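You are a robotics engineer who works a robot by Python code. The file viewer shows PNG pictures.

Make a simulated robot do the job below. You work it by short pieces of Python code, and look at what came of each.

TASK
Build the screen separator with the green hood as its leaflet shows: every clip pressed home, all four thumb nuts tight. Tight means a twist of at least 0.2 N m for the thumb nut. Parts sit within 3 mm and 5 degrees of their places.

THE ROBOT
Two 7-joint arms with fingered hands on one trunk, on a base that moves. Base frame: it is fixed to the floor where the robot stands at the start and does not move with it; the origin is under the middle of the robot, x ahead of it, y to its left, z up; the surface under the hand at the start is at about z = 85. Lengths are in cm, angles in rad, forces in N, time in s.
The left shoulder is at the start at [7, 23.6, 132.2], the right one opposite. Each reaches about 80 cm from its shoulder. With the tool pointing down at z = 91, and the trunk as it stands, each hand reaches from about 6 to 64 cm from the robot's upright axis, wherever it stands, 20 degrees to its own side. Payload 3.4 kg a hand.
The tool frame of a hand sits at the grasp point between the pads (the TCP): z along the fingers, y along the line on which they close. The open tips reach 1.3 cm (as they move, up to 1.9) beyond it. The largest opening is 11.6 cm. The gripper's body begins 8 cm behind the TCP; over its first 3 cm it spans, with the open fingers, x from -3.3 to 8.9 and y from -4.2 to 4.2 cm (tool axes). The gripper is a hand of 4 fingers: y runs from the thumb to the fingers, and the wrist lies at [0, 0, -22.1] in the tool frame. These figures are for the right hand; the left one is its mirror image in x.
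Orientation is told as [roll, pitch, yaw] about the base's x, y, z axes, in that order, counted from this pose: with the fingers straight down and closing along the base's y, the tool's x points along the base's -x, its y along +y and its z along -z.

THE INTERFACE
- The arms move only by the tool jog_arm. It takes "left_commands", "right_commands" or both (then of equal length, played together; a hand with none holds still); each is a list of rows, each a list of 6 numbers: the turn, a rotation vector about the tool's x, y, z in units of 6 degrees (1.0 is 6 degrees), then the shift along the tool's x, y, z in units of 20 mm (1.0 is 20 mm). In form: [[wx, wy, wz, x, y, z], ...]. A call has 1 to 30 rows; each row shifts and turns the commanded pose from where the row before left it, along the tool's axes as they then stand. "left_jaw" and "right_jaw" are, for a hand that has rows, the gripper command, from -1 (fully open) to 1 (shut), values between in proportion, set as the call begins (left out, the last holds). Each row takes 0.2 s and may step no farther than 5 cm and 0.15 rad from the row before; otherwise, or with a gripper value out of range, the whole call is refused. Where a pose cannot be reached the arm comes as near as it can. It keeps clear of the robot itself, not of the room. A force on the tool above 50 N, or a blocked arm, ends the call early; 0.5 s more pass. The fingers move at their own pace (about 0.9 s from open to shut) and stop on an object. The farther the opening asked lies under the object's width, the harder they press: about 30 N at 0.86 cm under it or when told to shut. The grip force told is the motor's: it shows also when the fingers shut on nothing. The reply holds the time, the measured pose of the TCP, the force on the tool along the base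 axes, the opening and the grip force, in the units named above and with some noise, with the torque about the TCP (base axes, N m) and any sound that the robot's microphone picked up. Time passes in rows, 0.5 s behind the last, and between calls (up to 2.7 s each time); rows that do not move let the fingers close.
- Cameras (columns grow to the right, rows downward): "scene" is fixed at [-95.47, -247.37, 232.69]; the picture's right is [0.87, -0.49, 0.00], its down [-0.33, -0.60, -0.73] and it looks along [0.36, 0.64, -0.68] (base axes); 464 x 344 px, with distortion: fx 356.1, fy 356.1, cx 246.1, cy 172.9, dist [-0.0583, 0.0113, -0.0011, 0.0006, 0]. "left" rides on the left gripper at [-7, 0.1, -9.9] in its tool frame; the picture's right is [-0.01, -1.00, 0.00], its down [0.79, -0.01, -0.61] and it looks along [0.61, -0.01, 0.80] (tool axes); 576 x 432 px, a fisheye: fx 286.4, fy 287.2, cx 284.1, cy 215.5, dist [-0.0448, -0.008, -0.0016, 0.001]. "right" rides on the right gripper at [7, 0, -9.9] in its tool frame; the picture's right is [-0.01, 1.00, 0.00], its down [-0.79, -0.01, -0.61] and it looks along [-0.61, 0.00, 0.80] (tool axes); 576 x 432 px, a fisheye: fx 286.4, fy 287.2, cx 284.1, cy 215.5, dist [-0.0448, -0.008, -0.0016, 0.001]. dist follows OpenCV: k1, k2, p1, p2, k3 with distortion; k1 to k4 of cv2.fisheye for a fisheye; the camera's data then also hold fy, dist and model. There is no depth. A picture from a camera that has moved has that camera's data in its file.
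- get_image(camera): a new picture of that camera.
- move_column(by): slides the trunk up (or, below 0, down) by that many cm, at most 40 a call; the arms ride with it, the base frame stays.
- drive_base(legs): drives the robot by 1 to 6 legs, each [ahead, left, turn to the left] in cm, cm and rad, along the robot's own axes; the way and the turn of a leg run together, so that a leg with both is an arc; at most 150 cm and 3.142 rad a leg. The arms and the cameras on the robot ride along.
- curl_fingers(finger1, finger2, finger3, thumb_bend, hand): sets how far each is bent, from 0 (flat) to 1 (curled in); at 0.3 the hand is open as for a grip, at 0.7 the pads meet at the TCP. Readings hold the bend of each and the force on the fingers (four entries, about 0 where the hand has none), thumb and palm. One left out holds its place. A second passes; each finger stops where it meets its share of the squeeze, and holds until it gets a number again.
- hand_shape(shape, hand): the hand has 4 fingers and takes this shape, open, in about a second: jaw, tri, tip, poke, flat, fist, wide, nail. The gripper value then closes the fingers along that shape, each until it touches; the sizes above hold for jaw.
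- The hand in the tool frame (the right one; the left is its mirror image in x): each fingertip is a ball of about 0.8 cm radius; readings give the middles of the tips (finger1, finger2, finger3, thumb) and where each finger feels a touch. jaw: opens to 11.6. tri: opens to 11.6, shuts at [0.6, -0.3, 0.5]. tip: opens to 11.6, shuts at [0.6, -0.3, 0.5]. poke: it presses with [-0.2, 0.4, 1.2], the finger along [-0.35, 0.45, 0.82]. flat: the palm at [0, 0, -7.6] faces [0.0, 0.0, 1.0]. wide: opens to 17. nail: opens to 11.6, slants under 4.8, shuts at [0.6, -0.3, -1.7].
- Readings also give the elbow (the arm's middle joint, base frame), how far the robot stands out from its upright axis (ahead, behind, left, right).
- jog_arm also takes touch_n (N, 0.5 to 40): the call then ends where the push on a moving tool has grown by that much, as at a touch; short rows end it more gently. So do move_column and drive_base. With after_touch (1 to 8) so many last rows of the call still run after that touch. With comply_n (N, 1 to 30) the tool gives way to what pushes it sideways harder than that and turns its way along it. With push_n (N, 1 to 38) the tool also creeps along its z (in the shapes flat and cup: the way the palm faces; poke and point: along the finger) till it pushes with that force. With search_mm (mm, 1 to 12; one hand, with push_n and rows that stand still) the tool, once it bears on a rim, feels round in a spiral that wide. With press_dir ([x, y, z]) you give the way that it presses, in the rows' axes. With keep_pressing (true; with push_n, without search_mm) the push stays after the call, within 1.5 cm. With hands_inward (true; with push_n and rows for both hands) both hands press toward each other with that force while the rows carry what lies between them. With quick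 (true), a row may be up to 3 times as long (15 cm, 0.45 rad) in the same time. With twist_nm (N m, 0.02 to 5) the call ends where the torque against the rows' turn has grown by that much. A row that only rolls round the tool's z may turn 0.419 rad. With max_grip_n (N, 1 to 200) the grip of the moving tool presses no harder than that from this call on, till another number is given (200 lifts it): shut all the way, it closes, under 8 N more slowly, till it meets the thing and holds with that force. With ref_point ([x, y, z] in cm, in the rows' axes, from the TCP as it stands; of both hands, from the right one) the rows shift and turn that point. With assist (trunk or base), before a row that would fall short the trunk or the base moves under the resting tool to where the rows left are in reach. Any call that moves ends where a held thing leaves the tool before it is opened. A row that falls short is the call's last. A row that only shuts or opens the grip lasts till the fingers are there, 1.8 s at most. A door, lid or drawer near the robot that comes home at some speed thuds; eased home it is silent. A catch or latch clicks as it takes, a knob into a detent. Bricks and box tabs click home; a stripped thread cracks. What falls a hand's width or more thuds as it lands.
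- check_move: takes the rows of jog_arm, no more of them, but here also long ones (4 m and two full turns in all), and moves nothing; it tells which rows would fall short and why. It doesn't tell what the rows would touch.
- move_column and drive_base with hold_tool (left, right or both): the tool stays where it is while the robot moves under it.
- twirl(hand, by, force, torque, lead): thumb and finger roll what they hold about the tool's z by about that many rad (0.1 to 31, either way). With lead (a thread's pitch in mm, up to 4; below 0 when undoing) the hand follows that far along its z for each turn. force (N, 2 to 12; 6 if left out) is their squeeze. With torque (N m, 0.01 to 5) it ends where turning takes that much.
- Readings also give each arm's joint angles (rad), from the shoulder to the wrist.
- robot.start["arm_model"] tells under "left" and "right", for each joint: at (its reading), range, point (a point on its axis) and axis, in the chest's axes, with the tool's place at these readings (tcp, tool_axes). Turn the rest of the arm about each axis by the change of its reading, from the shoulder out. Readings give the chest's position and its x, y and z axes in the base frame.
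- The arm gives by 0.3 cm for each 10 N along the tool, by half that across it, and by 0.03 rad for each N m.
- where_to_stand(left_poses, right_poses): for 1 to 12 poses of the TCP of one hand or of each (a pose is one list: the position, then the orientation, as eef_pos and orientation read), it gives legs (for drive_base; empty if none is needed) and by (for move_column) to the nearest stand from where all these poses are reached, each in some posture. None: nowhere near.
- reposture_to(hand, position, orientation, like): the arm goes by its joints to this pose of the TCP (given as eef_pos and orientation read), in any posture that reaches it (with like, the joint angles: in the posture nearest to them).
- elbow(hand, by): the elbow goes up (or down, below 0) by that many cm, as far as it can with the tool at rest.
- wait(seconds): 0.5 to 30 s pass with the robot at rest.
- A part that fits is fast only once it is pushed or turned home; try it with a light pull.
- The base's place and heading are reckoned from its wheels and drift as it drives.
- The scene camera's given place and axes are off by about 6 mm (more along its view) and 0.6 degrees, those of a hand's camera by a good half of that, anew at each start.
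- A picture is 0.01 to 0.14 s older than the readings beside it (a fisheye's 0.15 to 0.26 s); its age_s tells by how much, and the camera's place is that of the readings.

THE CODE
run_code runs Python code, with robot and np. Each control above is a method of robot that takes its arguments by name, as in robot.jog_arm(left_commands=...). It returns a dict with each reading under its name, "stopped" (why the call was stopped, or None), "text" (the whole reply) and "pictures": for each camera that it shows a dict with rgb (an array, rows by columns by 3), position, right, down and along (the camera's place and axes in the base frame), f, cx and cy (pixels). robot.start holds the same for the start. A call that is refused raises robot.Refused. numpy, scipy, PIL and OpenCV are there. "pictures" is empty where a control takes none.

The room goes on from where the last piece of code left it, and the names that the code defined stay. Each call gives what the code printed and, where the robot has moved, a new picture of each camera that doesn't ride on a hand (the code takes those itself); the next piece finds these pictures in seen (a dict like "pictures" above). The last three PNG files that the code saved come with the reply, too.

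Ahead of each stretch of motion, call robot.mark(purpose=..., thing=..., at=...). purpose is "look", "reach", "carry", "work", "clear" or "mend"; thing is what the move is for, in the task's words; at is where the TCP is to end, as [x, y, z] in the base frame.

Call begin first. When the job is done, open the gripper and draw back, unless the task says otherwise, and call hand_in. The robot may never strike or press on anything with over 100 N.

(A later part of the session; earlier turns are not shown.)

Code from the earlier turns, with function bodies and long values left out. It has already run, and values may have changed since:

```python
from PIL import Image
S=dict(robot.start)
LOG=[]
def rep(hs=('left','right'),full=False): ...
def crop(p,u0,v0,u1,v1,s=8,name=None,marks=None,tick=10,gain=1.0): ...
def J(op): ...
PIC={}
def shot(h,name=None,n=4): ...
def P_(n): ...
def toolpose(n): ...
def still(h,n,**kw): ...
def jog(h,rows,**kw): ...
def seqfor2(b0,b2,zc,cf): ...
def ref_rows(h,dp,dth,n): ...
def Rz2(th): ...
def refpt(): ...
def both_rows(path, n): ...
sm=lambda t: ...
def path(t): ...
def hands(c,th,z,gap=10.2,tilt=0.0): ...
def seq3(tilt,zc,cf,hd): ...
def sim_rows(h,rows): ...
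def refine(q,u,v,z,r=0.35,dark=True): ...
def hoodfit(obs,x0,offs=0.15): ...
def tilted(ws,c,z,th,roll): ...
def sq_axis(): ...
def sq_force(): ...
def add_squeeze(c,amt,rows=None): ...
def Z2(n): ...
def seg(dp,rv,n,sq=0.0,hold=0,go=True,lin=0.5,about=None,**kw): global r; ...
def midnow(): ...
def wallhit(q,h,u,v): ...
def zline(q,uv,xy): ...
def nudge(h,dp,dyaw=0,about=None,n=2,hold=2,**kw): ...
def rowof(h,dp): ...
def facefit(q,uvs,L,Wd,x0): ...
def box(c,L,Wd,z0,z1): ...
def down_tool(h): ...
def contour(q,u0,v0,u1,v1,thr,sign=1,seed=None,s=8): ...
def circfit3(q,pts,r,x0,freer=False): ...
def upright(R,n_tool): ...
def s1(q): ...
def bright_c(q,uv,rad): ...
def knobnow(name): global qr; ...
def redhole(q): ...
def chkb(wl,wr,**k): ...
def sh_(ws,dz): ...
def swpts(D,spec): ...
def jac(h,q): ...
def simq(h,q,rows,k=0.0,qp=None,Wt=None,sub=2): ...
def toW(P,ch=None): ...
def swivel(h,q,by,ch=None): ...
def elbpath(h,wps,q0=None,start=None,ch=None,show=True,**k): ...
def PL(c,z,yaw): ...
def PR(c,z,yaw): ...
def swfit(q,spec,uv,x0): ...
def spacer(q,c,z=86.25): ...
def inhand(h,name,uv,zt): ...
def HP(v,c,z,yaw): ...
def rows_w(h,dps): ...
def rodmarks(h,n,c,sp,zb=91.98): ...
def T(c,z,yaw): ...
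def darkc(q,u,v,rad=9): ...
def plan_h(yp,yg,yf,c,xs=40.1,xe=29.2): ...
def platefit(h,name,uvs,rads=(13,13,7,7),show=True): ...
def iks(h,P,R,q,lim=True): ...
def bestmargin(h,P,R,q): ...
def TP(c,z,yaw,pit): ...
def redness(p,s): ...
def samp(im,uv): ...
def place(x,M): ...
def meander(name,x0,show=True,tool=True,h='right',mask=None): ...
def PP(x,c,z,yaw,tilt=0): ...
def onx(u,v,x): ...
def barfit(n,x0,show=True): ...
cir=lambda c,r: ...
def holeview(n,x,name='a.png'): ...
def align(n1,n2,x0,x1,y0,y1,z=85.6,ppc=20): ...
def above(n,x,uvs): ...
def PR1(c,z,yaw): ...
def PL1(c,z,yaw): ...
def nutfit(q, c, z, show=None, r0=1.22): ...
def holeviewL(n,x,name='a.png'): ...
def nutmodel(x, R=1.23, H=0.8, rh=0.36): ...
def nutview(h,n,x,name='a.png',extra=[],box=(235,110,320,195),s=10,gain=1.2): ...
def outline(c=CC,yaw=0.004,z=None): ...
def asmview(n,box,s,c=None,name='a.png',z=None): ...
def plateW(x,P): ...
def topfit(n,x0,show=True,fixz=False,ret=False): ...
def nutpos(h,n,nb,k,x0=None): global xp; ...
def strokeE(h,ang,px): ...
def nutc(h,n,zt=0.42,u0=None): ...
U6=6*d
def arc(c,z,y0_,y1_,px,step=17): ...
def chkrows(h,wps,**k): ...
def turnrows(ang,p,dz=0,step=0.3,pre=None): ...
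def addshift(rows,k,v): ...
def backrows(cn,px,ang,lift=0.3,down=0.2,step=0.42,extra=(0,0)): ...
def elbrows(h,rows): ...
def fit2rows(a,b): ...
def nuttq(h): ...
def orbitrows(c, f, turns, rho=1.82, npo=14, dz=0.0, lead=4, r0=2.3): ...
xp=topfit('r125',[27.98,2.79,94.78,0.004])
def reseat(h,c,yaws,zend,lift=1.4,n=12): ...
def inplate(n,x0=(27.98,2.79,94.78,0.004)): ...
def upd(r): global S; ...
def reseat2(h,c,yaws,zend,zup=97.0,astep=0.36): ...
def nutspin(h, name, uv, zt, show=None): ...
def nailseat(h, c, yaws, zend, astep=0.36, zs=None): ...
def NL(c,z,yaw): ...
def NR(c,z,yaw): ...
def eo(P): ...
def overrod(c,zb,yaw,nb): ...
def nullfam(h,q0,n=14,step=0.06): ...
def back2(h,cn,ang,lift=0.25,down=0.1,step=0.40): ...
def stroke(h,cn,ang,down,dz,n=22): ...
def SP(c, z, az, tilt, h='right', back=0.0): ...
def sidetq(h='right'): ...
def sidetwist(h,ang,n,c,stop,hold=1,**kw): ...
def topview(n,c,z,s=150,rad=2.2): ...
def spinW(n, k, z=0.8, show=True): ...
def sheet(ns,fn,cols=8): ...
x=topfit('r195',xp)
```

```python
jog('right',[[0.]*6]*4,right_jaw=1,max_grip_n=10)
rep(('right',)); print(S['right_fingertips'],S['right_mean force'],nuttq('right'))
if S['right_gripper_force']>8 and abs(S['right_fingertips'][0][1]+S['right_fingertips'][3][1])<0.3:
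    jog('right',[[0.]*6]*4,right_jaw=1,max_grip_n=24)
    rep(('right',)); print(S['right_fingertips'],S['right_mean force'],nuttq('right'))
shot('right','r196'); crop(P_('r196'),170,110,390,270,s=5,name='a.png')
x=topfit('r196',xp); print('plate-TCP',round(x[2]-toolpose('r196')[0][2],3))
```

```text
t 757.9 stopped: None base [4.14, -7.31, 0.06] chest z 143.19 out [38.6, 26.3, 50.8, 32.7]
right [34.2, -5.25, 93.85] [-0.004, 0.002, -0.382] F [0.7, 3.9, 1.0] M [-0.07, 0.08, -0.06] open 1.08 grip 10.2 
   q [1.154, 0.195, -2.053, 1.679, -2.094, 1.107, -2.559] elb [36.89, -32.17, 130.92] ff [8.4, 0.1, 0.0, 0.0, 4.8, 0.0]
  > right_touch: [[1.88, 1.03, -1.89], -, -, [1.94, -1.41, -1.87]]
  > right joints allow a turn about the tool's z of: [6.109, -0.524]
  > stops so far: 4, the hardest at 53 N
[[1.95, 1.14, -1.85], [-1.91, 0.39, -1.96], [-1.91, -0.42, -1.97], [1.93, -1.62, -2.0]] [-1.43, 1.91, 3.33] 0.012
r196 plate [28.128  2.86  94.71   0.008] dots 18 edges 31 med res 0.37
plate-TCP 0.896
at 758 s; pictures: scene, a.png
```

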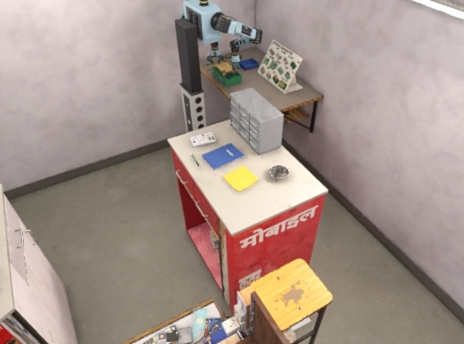

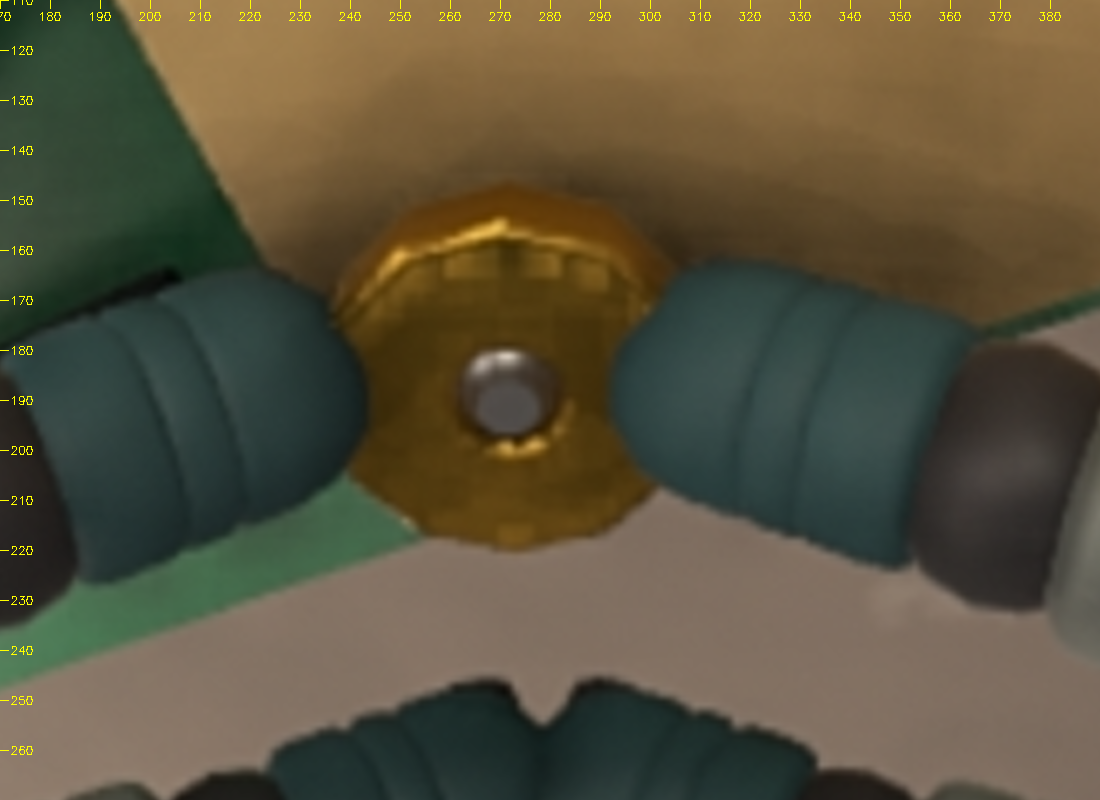

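```python
jog('right',[[0.]*6]*4,right_jaw=1,max_grip_n=22)
rep(('right',)); print(S['right_fingertips'],S['right_mean force'],nuttq('right'))
shot('right','r197')
ims=[crop(P_(n),225,140,325,230,s=5) for n in ('r195','r196','r197')]
Image.fromarray(np.hstack(ims)).save('a.png')
x=topfit('r197',xp); print('plate-TCP',round(x[2]-toolpose('r197')[0][2],3))
```

```text
t 758.9 stopped: None base [4.13, -7.31, 0.06] chest z 143.19 out [38.6, 26.3, 50.8, 32.7]
right [34.17, -5.25, 93.88] [-0.004, 0.001, -0.386] F [0.9, 3.9, 1.9] M [-0.12, 0.09, -0.05] open 0.89 grip 21.8 
   q [1.154, 0.195, -2.053, 1.679, -2.094, 1.108, -2.557] elb [36.89, -32.17, 130.92] ff [20.9, 0.0, 0.0, 0.0, 20.7, 0.0]
  > right_touch: [[1.88, 1.0, -1.75], -, -, [1.86, -1.42, -1.61]]
  > right joints allow a turn about the tool's z of: [6.109, -0.524]
  > stops so far: 4, the hardest at 53 N
[[1.84, 1.16, -1.83], [-1.91, 0.31, -2.04], [-1.88, -0.32, -1.89], [1.82, -1.46, -2.06]] [1.56, 3.84, 2.12] 0.023
r197 plate [28.034  2.817 94.747  0.007] dots 18 edges 33 med res 0.36
plate-TCP 0.902
at 759 s; pictures: scene, a.png
```

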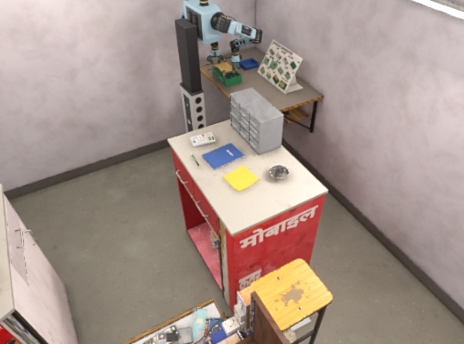

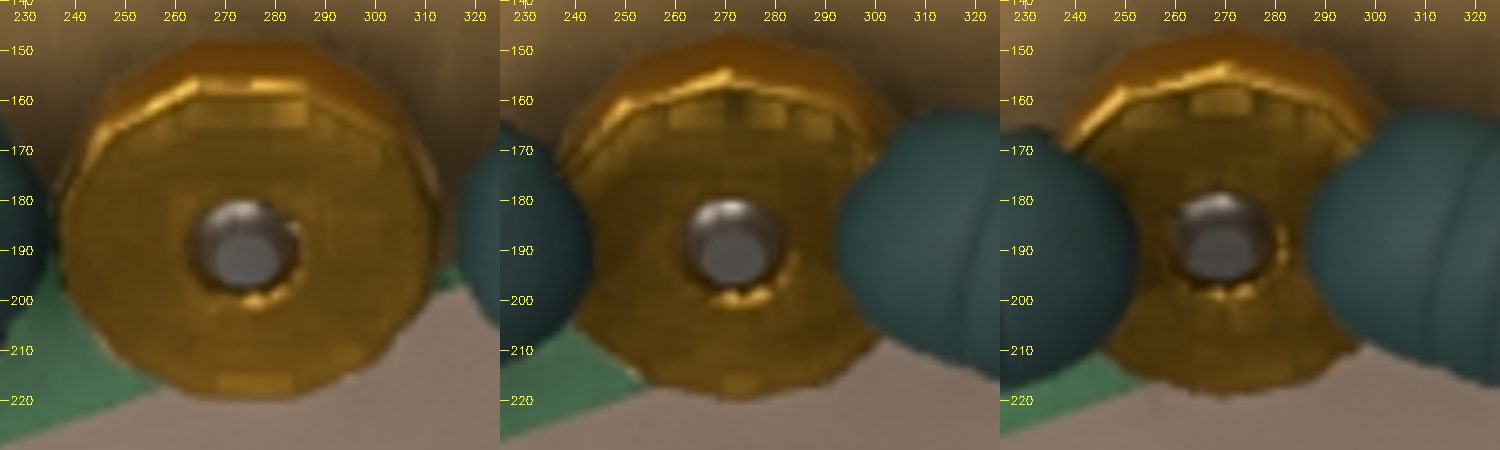

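```python
cn=[1.85,-0.21,-1.8]
jog('right',[[0,0,0.06/U6,0,0,0]]*4+[[0.]*6]*3,ref_point=cn,twist_nm=0.24)
rep(('right',)); print(S['right_fingertips'],S['right_mean force'],nuttq('right'))
shot('right','r198')
ims=[crop(P_(n),205,130,345,240,s=5) for n in ('r197','r198')]
Image.fromarray(np.hstack(ims)).save('a.png')
x=topfit('r198',xp); print('plate-TCP',round(x[2]-toolpose('r198')[0][2],3))
```

```text
t 760.9 stopped: None base [4.13, -7.31, 0.06] chest z 143.2 out [38.3, 26.3, 50.7, 33.6]
right [34.2, -5.82, 93.96] [-0.002, 0.003, -0.623] F [2.1, 0.7, 6.1] M [-0.05, 0.19, 0.05] open 0.9 grip 4.9 
   q [1.127, 0.229, -2.019, 1.702, -2.122, 1.134, -2.334] elb [36.64, -33.1, 130.56] ff [8.2, 0.1, 0.1, 0.1, 10.0, 0.1]
  > right_touch: [[1.88, 1.11, -1.58], -, -, [1.99, -1.36, -1.66]]
  > right joints allow a turn about the tool's z of: [5.934, -0.873]
  > stops so far: 4, the hardest at 53 N
[[1.88, 1.3, -1.62], [-1.85, 0.39, -1.91], [-1.87, -0.5, -1.8], [1.89, -1.53, -1.9]] [2.06, 2.3, 6.33] 0.083
r198 plate [28.08   2.777 94.718  0.01 ] dots 6 edges 36 med res 0.24
plate-TCP 0.706
at 761 s; pictures: scene, a.png
```

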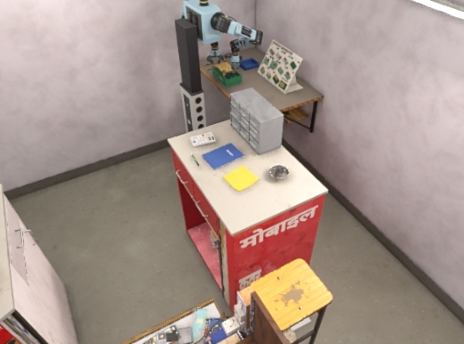

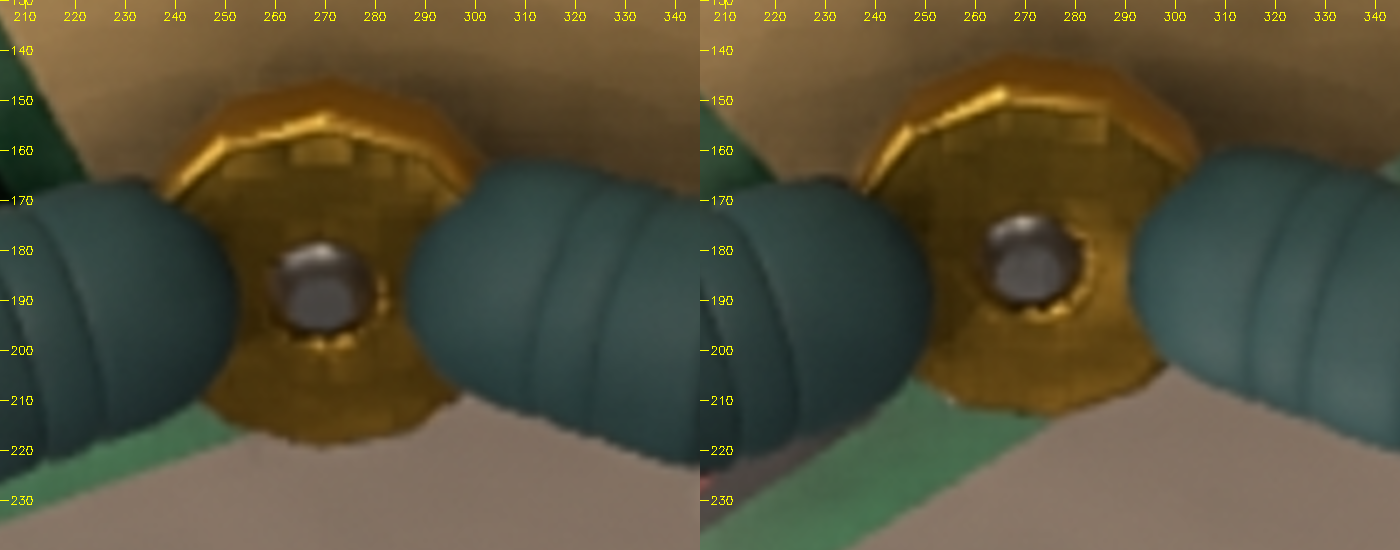

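```python
rn=[n for n in PIC if n[0]=='r' and n[1:].isdigit() and 126<=int(n[1:])<=149]; ln=[n for n in PIC if n[0]=='l' and n[1:].isdigit() and 106<=int(n[1:])<=129]
sheet(rn,'a.png'); sheet(ln,'b.png')
for L in LOG:
    ex=[l for l in L['text'].split('\n') if not l.startswith(('time','left_','right_','trunk travel','robot x','stands out','chest','right joints','left joints','stops so'))]
    if ex and L['time']>470: print(L['time'],[e[:200] for e in ex])
```

```text
483.1 ['stopped in row 4 (left hand): the held thing left the tool; the commanded pose is now the measured one']
527.2 ['stopped in row 26 (right hand): the held thing left the tool; the commanded pose is now the measured one']
553.2 ['stopped in row 6 (right hand): the torque grew by the amount asked; the commanded pose is now the measured one']
574.8 ['stopped in row 14 (left hand): the torque grew by the amount asked; the commanded pose is now the measured one']
595.2 ["stopped in row 7 (left hand): the force on the tool changed by as much as was asked; the commanded pose now lies on the row's line, as far along as the tool got"]
596.9 ["stopped in row 6 (left hand): the force on the tool changed by as much as was asked; the commanded pose now lies on the row's line, as far along as the tool got"]
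630.6 ["stopped in row 8 (left hand): the force on the tool changed by as much as was asked; the commanded pose now lies on the row's line, as far along as the tool got"]
686.7 ['stopped in row 17 (right hand): the torque grew by the amount asked; the commanded pose is now the measured one']
715.5 ['stopped in row 4 (right hand): the torque grew by the amount asked; the commanded pose is now the measured one']
721.9 ['stopped in row 5 (right hand): the held thing left the tool; the commanded pose is now the measured one']
at 761 s; pictures: a.png, b.png
```

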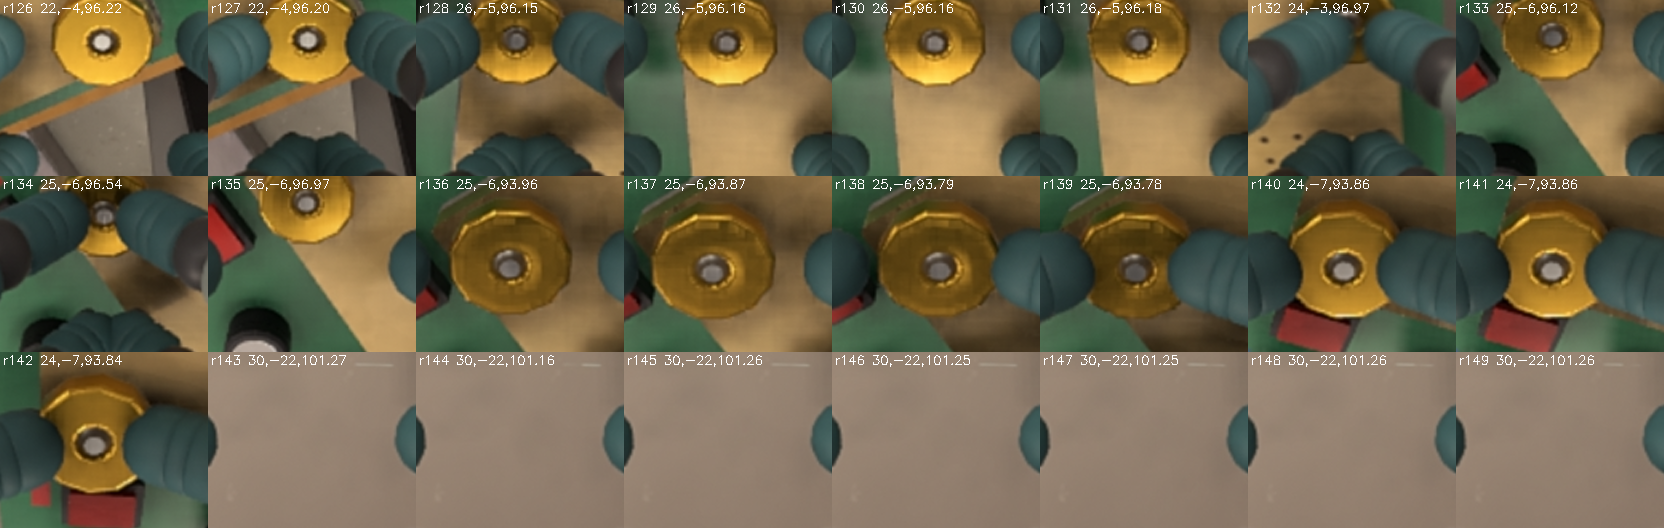

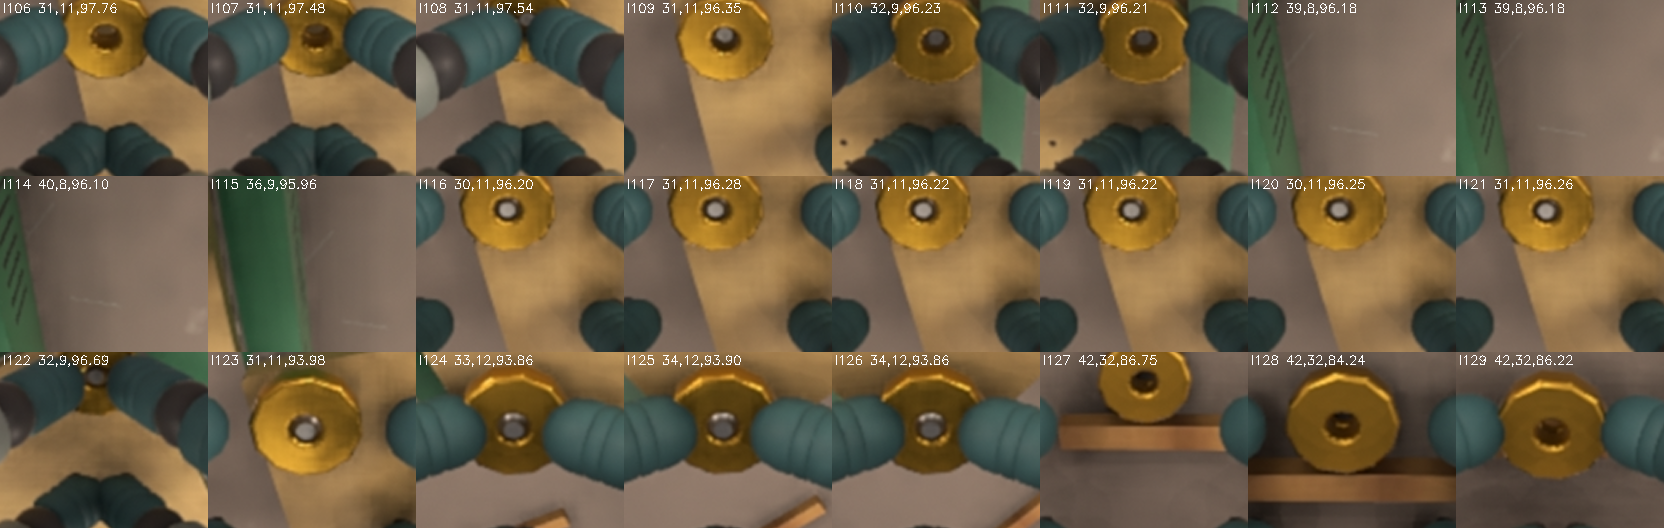

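```python
cA=inhand('right','r198',(271,182.5),-0.83-0.71); print(cA.round(2))
robot.mark(purpose='mend',thing='thumb nut',at=[33.3,-6.6,93.9])
px=1.80
rows=[[0,0,0,0,0,-0.2/2],[0,0,0,(cA[0]-px)/2,(cA[1]+0.02)/2,0]]+turnrows(0.49,[px,0],step=0.14)+[[0,0,0,0,0,0.17/2]]+[[0.]*6]*3
jog('right',rows,right_jaw=J(2.7),max_grip_n=10)
shot('right','r199'); crop(P_('r199'),170,110,390,270,s=5,name='a.png')
x=topfit('r199',xp); print('plate-TCP',round(x[2]-toolpose('r199')[0][2],3)); rep(('right',)); print(S['right_fingertips'],S['right_mean force'],nuttq('right'))
```

```text
[ 1.87 -0.15 -1.54]
r199 plate [27.975  2.661 94.854  0.018] dots 4 edges 33 med res 0.24
plate-TCP 0.837
t 763.1 stopped: None base [4.13, -7.31, 0.06] chest z 143.17 out [37.2, 26.3, 50.7, 35.0]
right [33.12, -6.71, 93.96] [-0.003, 0.002, -1.115] F [-0.5, -0.1, 0.3] M [-0.04, 0.01, 0.02] open 2.75 grip 0.1 
   q [1.051, 0.283, -1.958, 1.744, -2.199, 1.194, -1.854] elb [35.47, -34.54, 128.9] ff [0.0, 0.0, 0.0, 0.0, 0.1, 0.1]
  > right joints allow a turn about the tool's z of: [5.411, -1.396]
  > stops so far: 4, the hardest at 53 N
[[1.91, 2.17, -1.73], [-1.88, 1.97, -1.74], [-1.87, -2.19, -1.68], [1.86, -2.12, -1.84]] [0.08, -0.11, -0.35] 0.011
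at 763 s; pictures: scene, a.png
```

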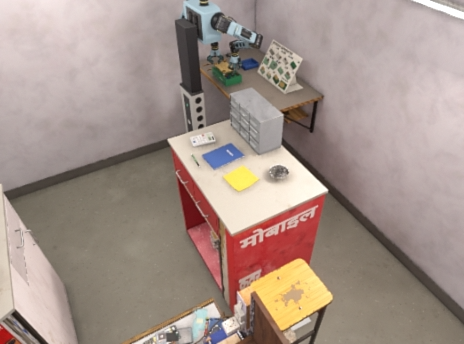

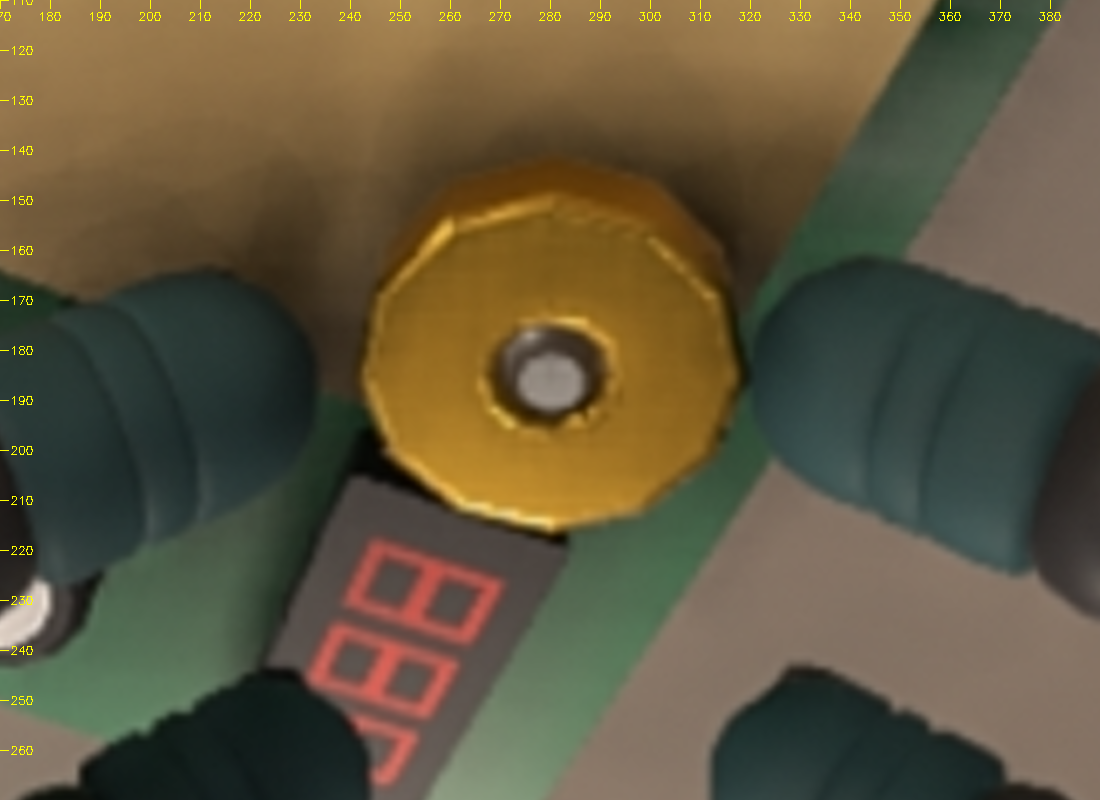

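```python
robot.mark(purpose='work',thing='thumb nut',at=[33.15,-6.65,93.75])
jog('right',[[0,0,0,0.02/2,0.07/2,0.17/2]]+[[0.]*6]*1)
print(S['right_force'],S['right_eef_pos'])
jog('right',[[0.]*6,[0,0,0,0,0,0.08/2],[0,0,0,0,0,0.08/2]]+[[0.]*6]*3,right_jaw=1,max_grip_n=10)
shot('right','r200'); crop(P_('r200'),170,110,390,270,s=5,name='a.png')
x=topfit('r200',xp); print('plate-TCP',round(x[2]-toolpose('r200')[0][2],3)); rep(('right',)); print(S['right_fingertips'],S['right_mean force'],nuttq('right'))
```

```text
[-1.6, -2.0, 6.8] [33.22, -6.61, 93.8]
r200 plate [27.99   2.779 94.666  0.009] dots 0 edges 31 med res 0.1
plate-TCP 1.006
t 765.6 stopped: None base [4.13, -7.31, 0.06] chest z 143.26 out [36.9, 26.3, 50.7, 35.1]
right [33.18, -6.61, 93.68] [0.008, 0.004, -1.107] F [-3.5, -1.4, 3.9] M [0.13, -0.29, 0.29] open 0.75 grip 10.0 
   q [1.047, 0.284, -1.965, 1.742, -2.217, 1.182, -1.854] elb [35.33, -34.22, 128.88] ff [6.6, 0.1, 0.0, 0.1, 9.6, 0.0]
  > right_touch: [[1.96, 1.42, -1.96], -, -, [1.78, -0.88, -1.81]]
  > right joints allow a turn about the tool's z of: [5.411, -1.396]
  > stops so far: 4, the hardest at 53 N
[[2.0, 1.71, -2.02], [-1.9, 0.59, -1.88], [-1.94, -0.39, -1.97], [1.76, -1.1, -1.91]] [-3.26, -0.81, 5.18] 0.22
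at 766 s; pictures: scene, a.png
```

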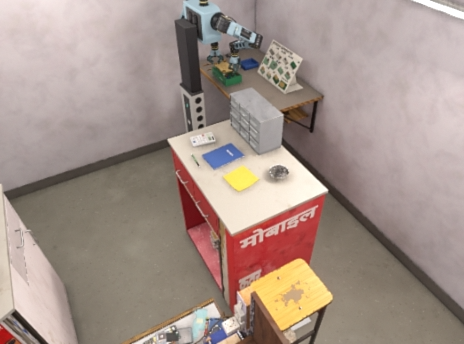

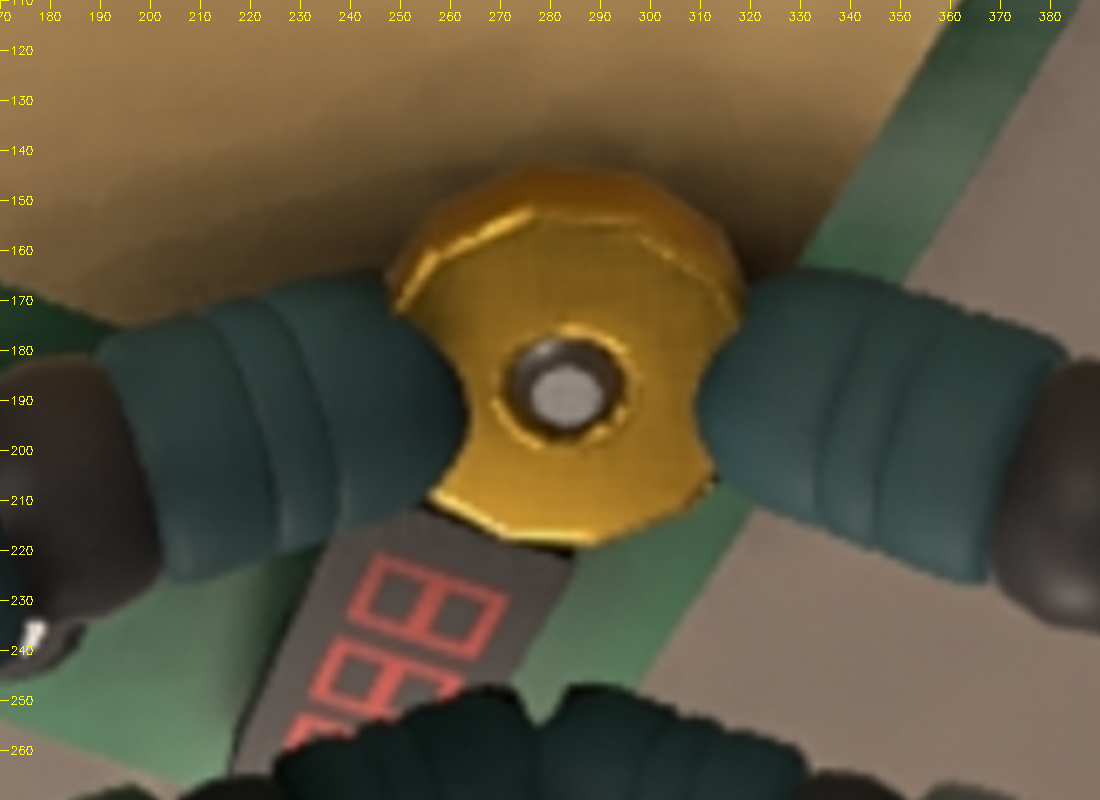

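```python
jog('right',[[0.]*6]*4,right_jaw=1,max_grip_n=20)
shot('right','r201'); crop(P_('r201'),170,110,390,270,s=5,name='a.png')
x=topfit('r201',xp); print('plate-TCP',round(x[2]-toolpose('r201')[0][2],3)); rep(('right',)); print(S['right_fingertips'],S['right_mean force'],nuttq('right'))
```

```text
r201 plate [28.044  2.811 94.807  0.015] dots 4 edges 30 med res 0.32
plate-TCP 1.18
t 766.5 stopped: None base [4.13, -7.31, 0.06] chest z 143.26 out [36.9, 26.3, 50.7, 35.0]
right [33.09, -6.68, 93.58] [0.008, 0.004, -1.106] F [-4.5, -0.9, 1.8] M [0.08, -0.19, 0.23] open 0.66 grip 20.6 
   q [1.045, 0.283, -1.965, 1.738, -2.215, 1.182, -1.854] elb [35.51, -34.28, 128.34] ff [16.4, 0.0, 0.1, 0.1, 18.9, 0.0]
  > right_touch: [[1.86, 1.37, -1.99], -, -, [1.81, -0.88, -1.89]]
  > right joints allow a turn about the tool's z of: [5.411, -1.396]
  > stops so far: 4, the hardest at 53 N
[[1.91, 1.57, -1.98], [-1.9, 0.59, -1.88], [-1.93, -0.42, -1.98], [1.82, -0.94, -2.05]] [-3.99, -0.51, 2.29] 0.148
at 767 s; pictures: scene, a.png
```

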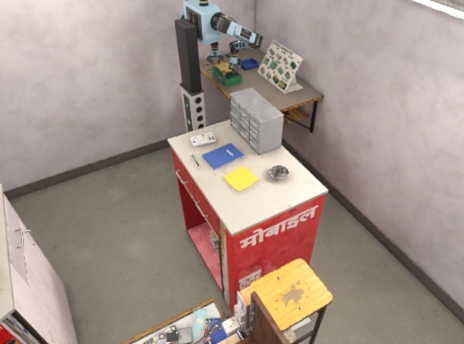

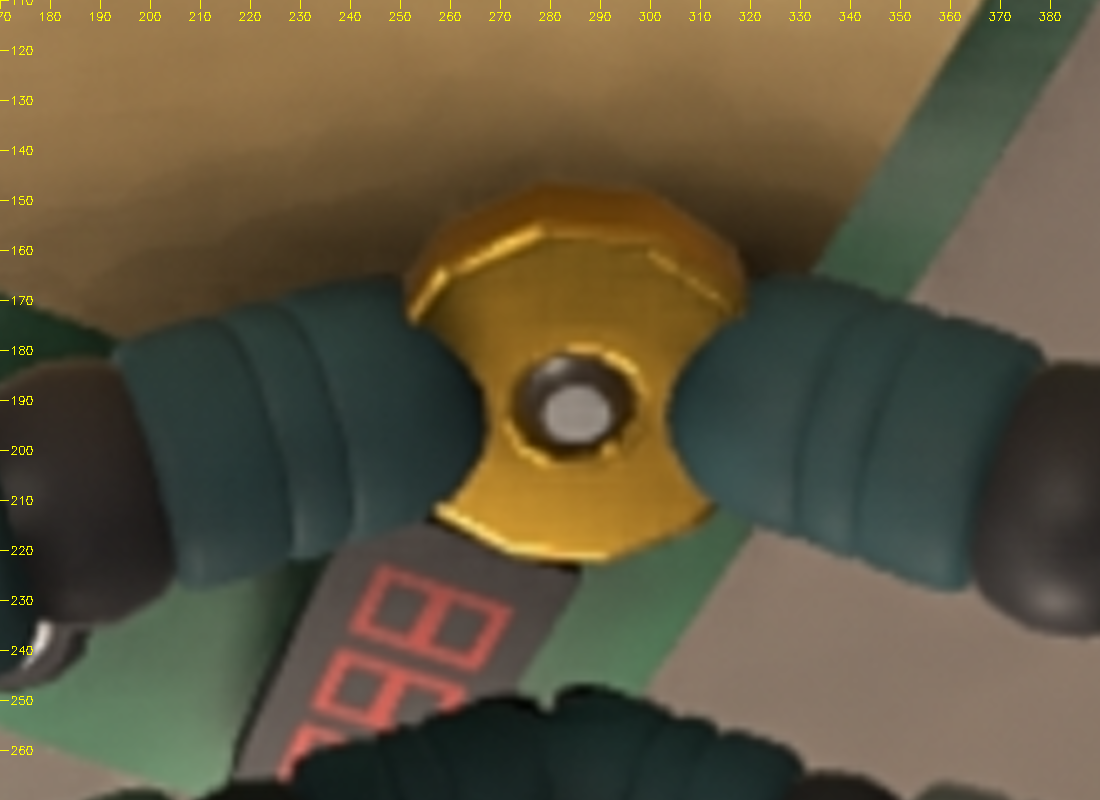

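```python
cn=[1.83,0.27,-1.9]
jog('right',[[0,0,0.06/U6,0,-0.012/2,0]]*4+[[0.]*6]*3,ref_point=cn,twist_nm=0.2)
rep(('right',)); print(S['right_fingertips'],S['right_mean force'],nuttq('right'))
shot('right','r202')
ims=[crop(P_(n),215,130,355,240,s=5) for n in ('r201','r202')]
Image.fromarray(np.hstack(ims)).save('a.png')
x=topfit('r202',xp); print('plate-TCP',round(x[2]-toolpose('r202')[0][2],3))
```

```text
t 767.3 stopped: stopped in row 2 (right hand): the torque grew by the amount asked; the commanded pose is now the measured one base [4.13, -7.31, 0.06] chest z 143.19 out [36.9, 26.3, 50.7, 35.0]
right [33.06, -6.69, 93.59] [0.01, 0.001, -1.117] F [-2.8, 0.5, 3.0] M [0.08, -0.09, -0.01] open 0.68 grip 20.4 
   q [1.045, 0.284, -1.967, 1.744, -2.222, 1.182, -1.841] elb [35.44, -34.37, 128.68] ff [17.0, 0.0, 0.0, 0.0, 18.3, 0.0]
  > right_touch: [[1.84, 1.44, -1.96], -, -, [1.83, -0.83, -1.94]]
  > right joints allow a turn about the tool's z of: [5.411, -1.396]
  > stops so far: 4, the hardest at 53 N
  > stopped in row 2 (right hand): the torque grew by the amount asked; the commanded pose is now the measured one
[[1.91, 1.57, -1.98], [-1.9, 0.59, -1.88], [-1.93, -0.42, -1.98], [1.82, -0.94, -2.05]] [-3.99, -0.51, 2.29] -0.053
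r202 plate [27.962  2.74  94.747  0.028] dots 4 edges 29 med res 0.3
plate-TCP 1.153
at 767 s; pictures: scene, a.png
```

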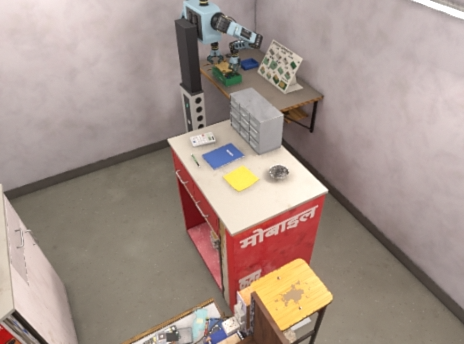

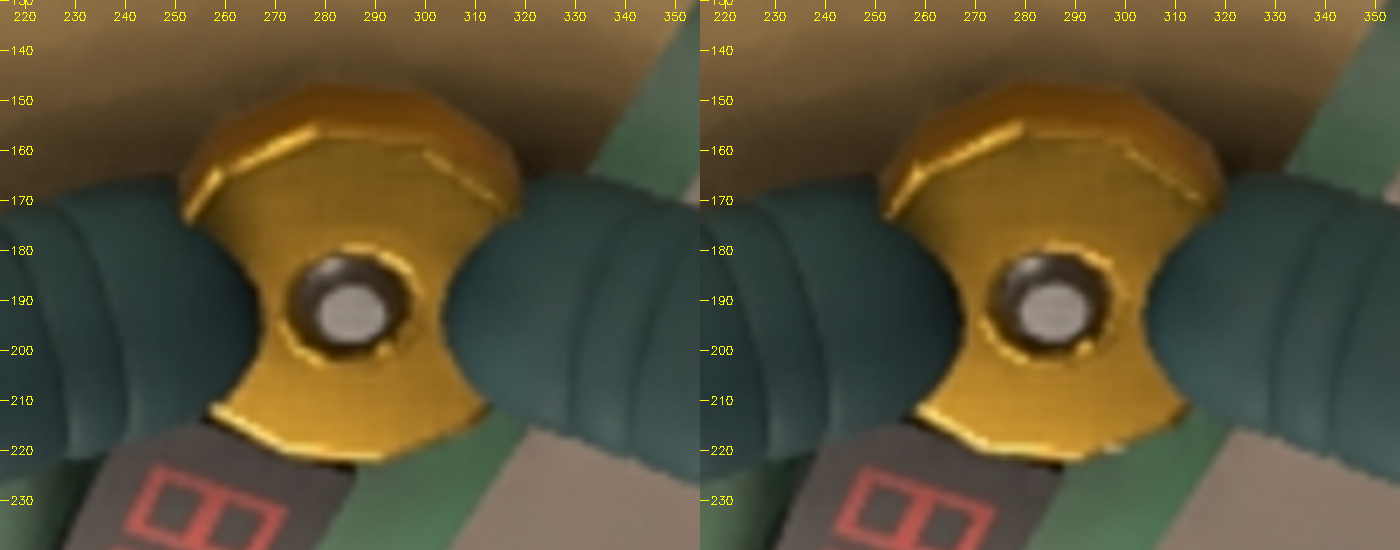

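```python
jog('right',[[0,0,0.03/U6,0,0,0]]*3+[[0.]*6]*3,ref_point=cn,twist_nm=0.5)
rep(('right',)); print(S['right_fingertips'],S['right_mean force'],nuttq('right'))
shot('right','r203')
ims=[crop(P_(n),215,130,355,240,s=5) for n in ('r202','r203')]
Image.fromarray(np.hstack(ims)).save('a.png')
x=topfit('r203',xp); print('plate-TCP',round(x[2]-toolpose('r203')[0][2],3))
```

```text
t 768.9 stopped: None base [4.13, -7.31, 0.06] chest z 143.19 out [36.7, 26.3, 50.7, 35.1]
right [32.87, -6.76, 93.62] [0.016, 0.001, -1.202] F [-2.4, -1.1, 0.9] M [-0.02, -0.24, 0.21] open 0.65 grip 20.5 
   q [1.03, 0.288, -1.955, 1.749, -2.241, 1.197, -1.752] elb [35.17, -34.5, 128.55] ff [16.3, 0.0, 0.0, 0.0, 18.1, 0.0]
  > right_touch: [[1.92, 1.56, -1.88], -, -, [1.71, -0.78, -1.9]]
  > right joints allow a turn about the tool's z of: [5.236, -1.571]
  > stops so far: 4, the hardest at 53 N
[[1.91, 1.57, -1.98], [-1.9, 0.59, -1.88], [-1.93, -0.42, -1.98], [1.82, -0.94, -2.05]] [-1.7, -0.85, 1.3] 0.161
r203 plate [28.026  2.718 94.752  0.007] dots 6 edges 28 med res 0.38
plate-TCP 1.122
at 769 s; pictures: scene, a.png
```

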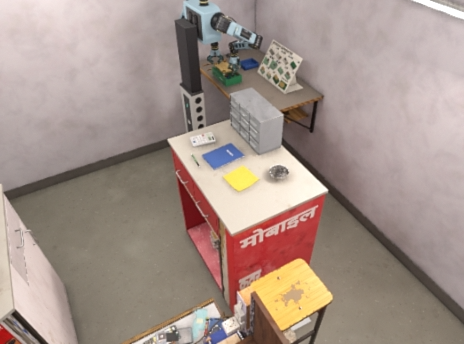

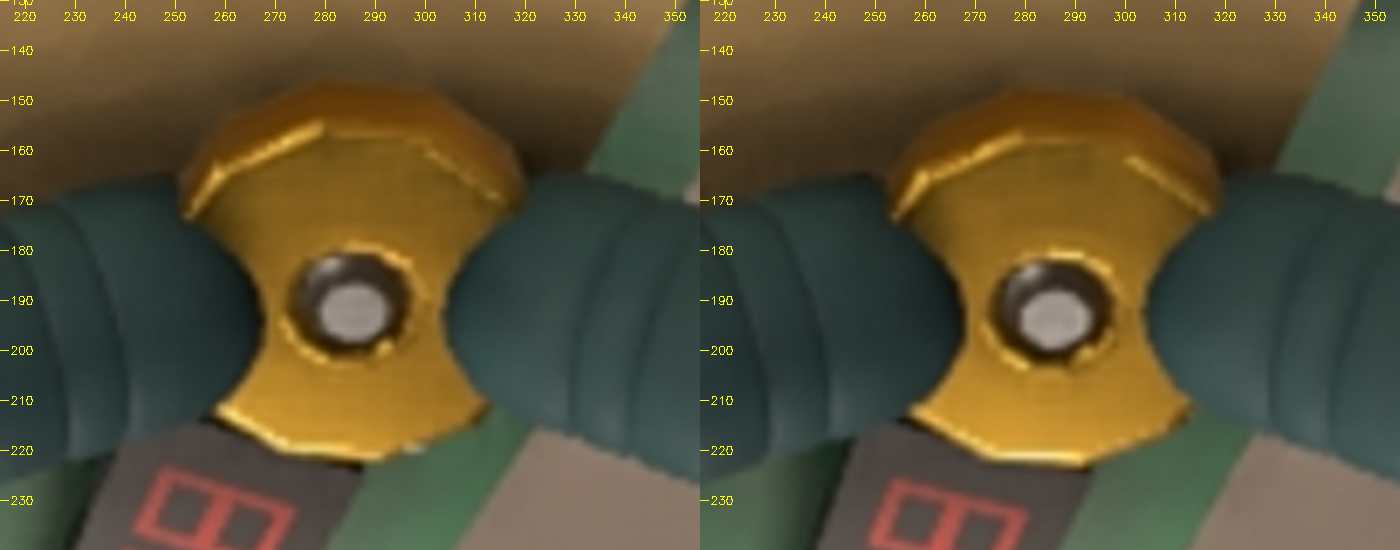

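```python
cn=[1.81,0.30,-1.9]
jog('right',[[0,0,0.05/U6,0,0,0]]*4+[[0.]*6]*3,ref_point=cn,twist_nm=0.45)
rep(('right',)); print(S['right_fingertips'],S['right_mean force'],nuttq('right'))
shot('right','r204')
ims=[crop(P_(n),215,130,355,240,s=5) for n in ('r203','r204')]
Image.fromarray(np.hstack(ims)).save('a.png')
x=topfit('r204',xp); print('plate-TCP',round(x[2]-toolpose('r204')[0][2],3))
```

```text
t 769.9 stopped: stopped in row 3 (right hand): the torque grew by the amount asked; the commanded pose is now the measured one base [4.13, -7.31, 0.06] chest z 143.19 out [36.6, 26.3, 50.7, 35.2]
right [32.82, -6.73, 93.53] [0.013, 0.006, -1.238] F [-2.7, -0.6, 2.1] M [0.09, -0.22, -0.19] open 0.65 grip 20.0 
   q [1.025, 0.295, -1.95, 1.752, -2.244, 1.196, -1.719] elb [35.49, -34.4, 128.38] ff [16.6, 0.0, 0.1, 0.0, 18.1, 0.1]
  > right_touch: [[1.86, 1.54, -1.85], -, -, [1.73, -0.84, -1.8]]
  > right joints allow a turn about the tool's z of: [5.236, -1.571]
  > stops so far: 4, the hardest at 53 N
  > stopped in row 3 (right hand): the torque grew by the amount asked; the commanded pose is now the measured one
[[1.91, 1.57, -1.98], [-1.9, 0.59, -1.88], [-1.93, -0.42, -1.98], [1.82, -0.94, -2.05]] [-1.7, -0.85, 1.3] -0.241
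r204 plate [27.849  2.626 94.688  0.033] dots 4 edges 29 med res 0.41
plate-TCP 1.139
at 770 s; pictures: scene, a.png
```

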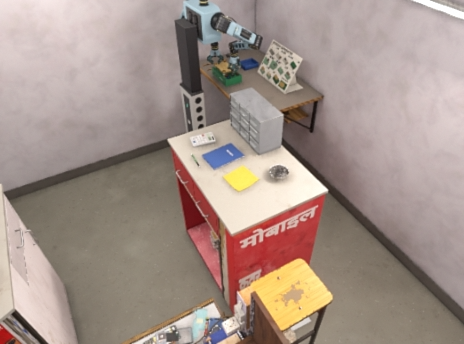

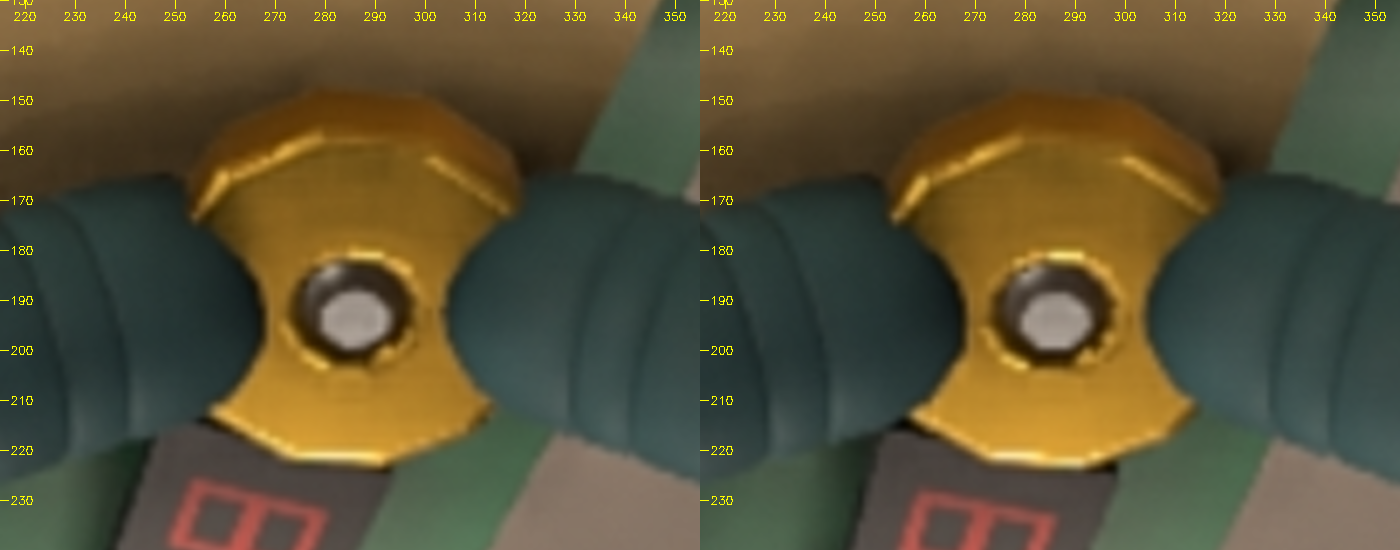

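```python
jog('right',[[0,0,0.025/U6,0,0,0]]*6,ref_point=cn,twist_nm=1.0)
rep(('right',)); print(S['right_fingertips'],S['right_mean force'],nuttq('right'))
shot('right','r205'); shot('left','l157')
ims=[crop(P_(n),215,130,355,240,s=5) for n in ('r204','r205')]
Image.fromarray(np.hstack(ims)).save('a.png')
x=topfit('r205',xp); print('plate-TCP',round(x[2]-toolpose('r205')[0][2],3)); x=topfit('l157',xp)
```

```text
t 771.5 stopped: None base [4.13, -7.31, 0.06] chest z 143.19 out [36.2, 26.3, 50.6, 35.4]
right [32.55, -6.67, 93.59] [0.017, 0.005, -1.383] F [-3.3, -1.4, 0.6] M [-0.01, -0.27, 0.07] open 0.64 grip 19.8 
   q [0.998, 0.3, -1.929, 1.761, -2.272, 1.22, -1.576] elb [34.55, -34.94, 127.81] ff [15.9, 0.1, 0.0, 0.1, 18.0, 0.0]
  > right_touch: [[1.94, 1.47, -1.89], -, -, [1.85, -0.69, -1.87]]
  > right joints allow a turn about the tool's z of: [5.061, -1.745]
  > stops so far: 4, the hardest at 53 N
[[1.91, 1.57, -1.98], [-1.9, 0.59, -1.88], [-1.93, -0.42, -1.98], [1.82, -0.94, -2.05]] [-1.7, -0.85, 1.3] 0.005
r205 plate [28.257  2.911 94.691 -0.019] dots 10 edges 26 med res 0.19
plate-TCP 1.099
l157 plate [28.03   2.759 94.653  0.005] dots 33 edges 29 med res 0.13
at 771 s; pictures: scene, a.png
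```

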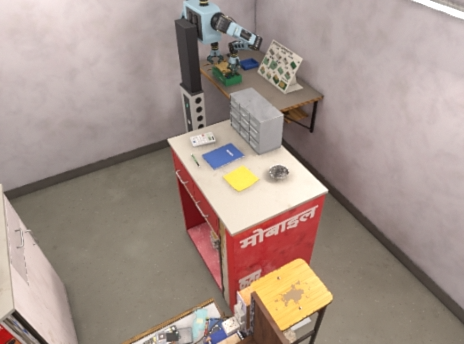

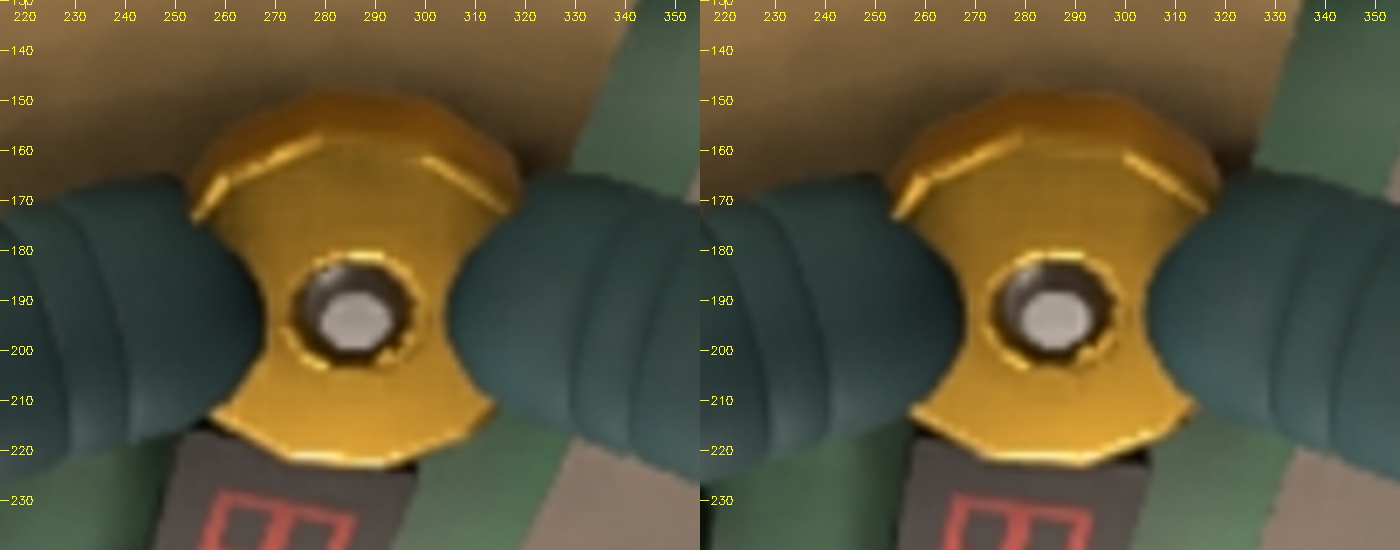

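```python
jog('right',[[0,0,0.065/U6,0,0,0]]*4+[[0.]*6]*2,ref_point=cn,twist_nm=0.6)
rep(('right',)); print(S['right_fingertips'],S['right_mean force'],nuttq('right'))
shot('right','r206')
ims=[crop(P_(n),215,130,355,270,s=5) for n in ('r205','r206')]
Image.fromarray(np.hstack(ims)).save('a.png')
x=topfit('r206',xp); print('plate-TCP',round(x[2]-toolpose('r206')[0][2],3))
for L in LOG:
    ex=[l for l in L['text'].split('\n') if 'sound' in l.lower() or 'heard' in l.lower() or 'click' in l.lower() or 'crack' in l.lower()]
    if ex: print(L['time'],ex)
```

```text
t 773.1 stopped: None base [4.13, -7.31, 0.06] chest z 143.2 out [35.5, 26.3, 50.7, 35.7]
right [32.15, -6.69, 93.79] [0.011, 0.011, -1.641] F [-2.1, -2.8, 9.1] M [0.12, -0.11, 0.18] open 0.62 grip 19.8 
   q [0.949, 0.319, -1.883, 1.773, -2.304, 1.253, -1.339] elb [34.26, -34.98, 126.71] ff [15.8, 0.0, 0.0, 0.1, 17.2, 0.0]
  > right_touch: [[1.95, 1.54, -2.02], -, -, [1.8, -0.95, -1.87]]
  > right joints allow a turn about the tool's z of: [4.887, -2.094]
  > stops so far: 4, the hardest at 53 N
[[1.91, 1.63, -1.83], [-1.9, 0.4, -1.86], [-1.93, -0.42, -1.98], [1.84, -1.01, -1.88]] [-1.66, -0.32, 3.5] 0.145
r206 plate [28.14   2.741 94.754  0.003] dots 19 edges 18 med res 0.07
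plate-TCP 0.989
41.7 ['heard: snap']
95.0 ['heard: snap']
232.7 ['heard: snap']
254.6 ['heard: snap']
279.1 ['heard: snap']
299.4 ['heard: snap']
at 773 s; pictures: scene, a.png
```

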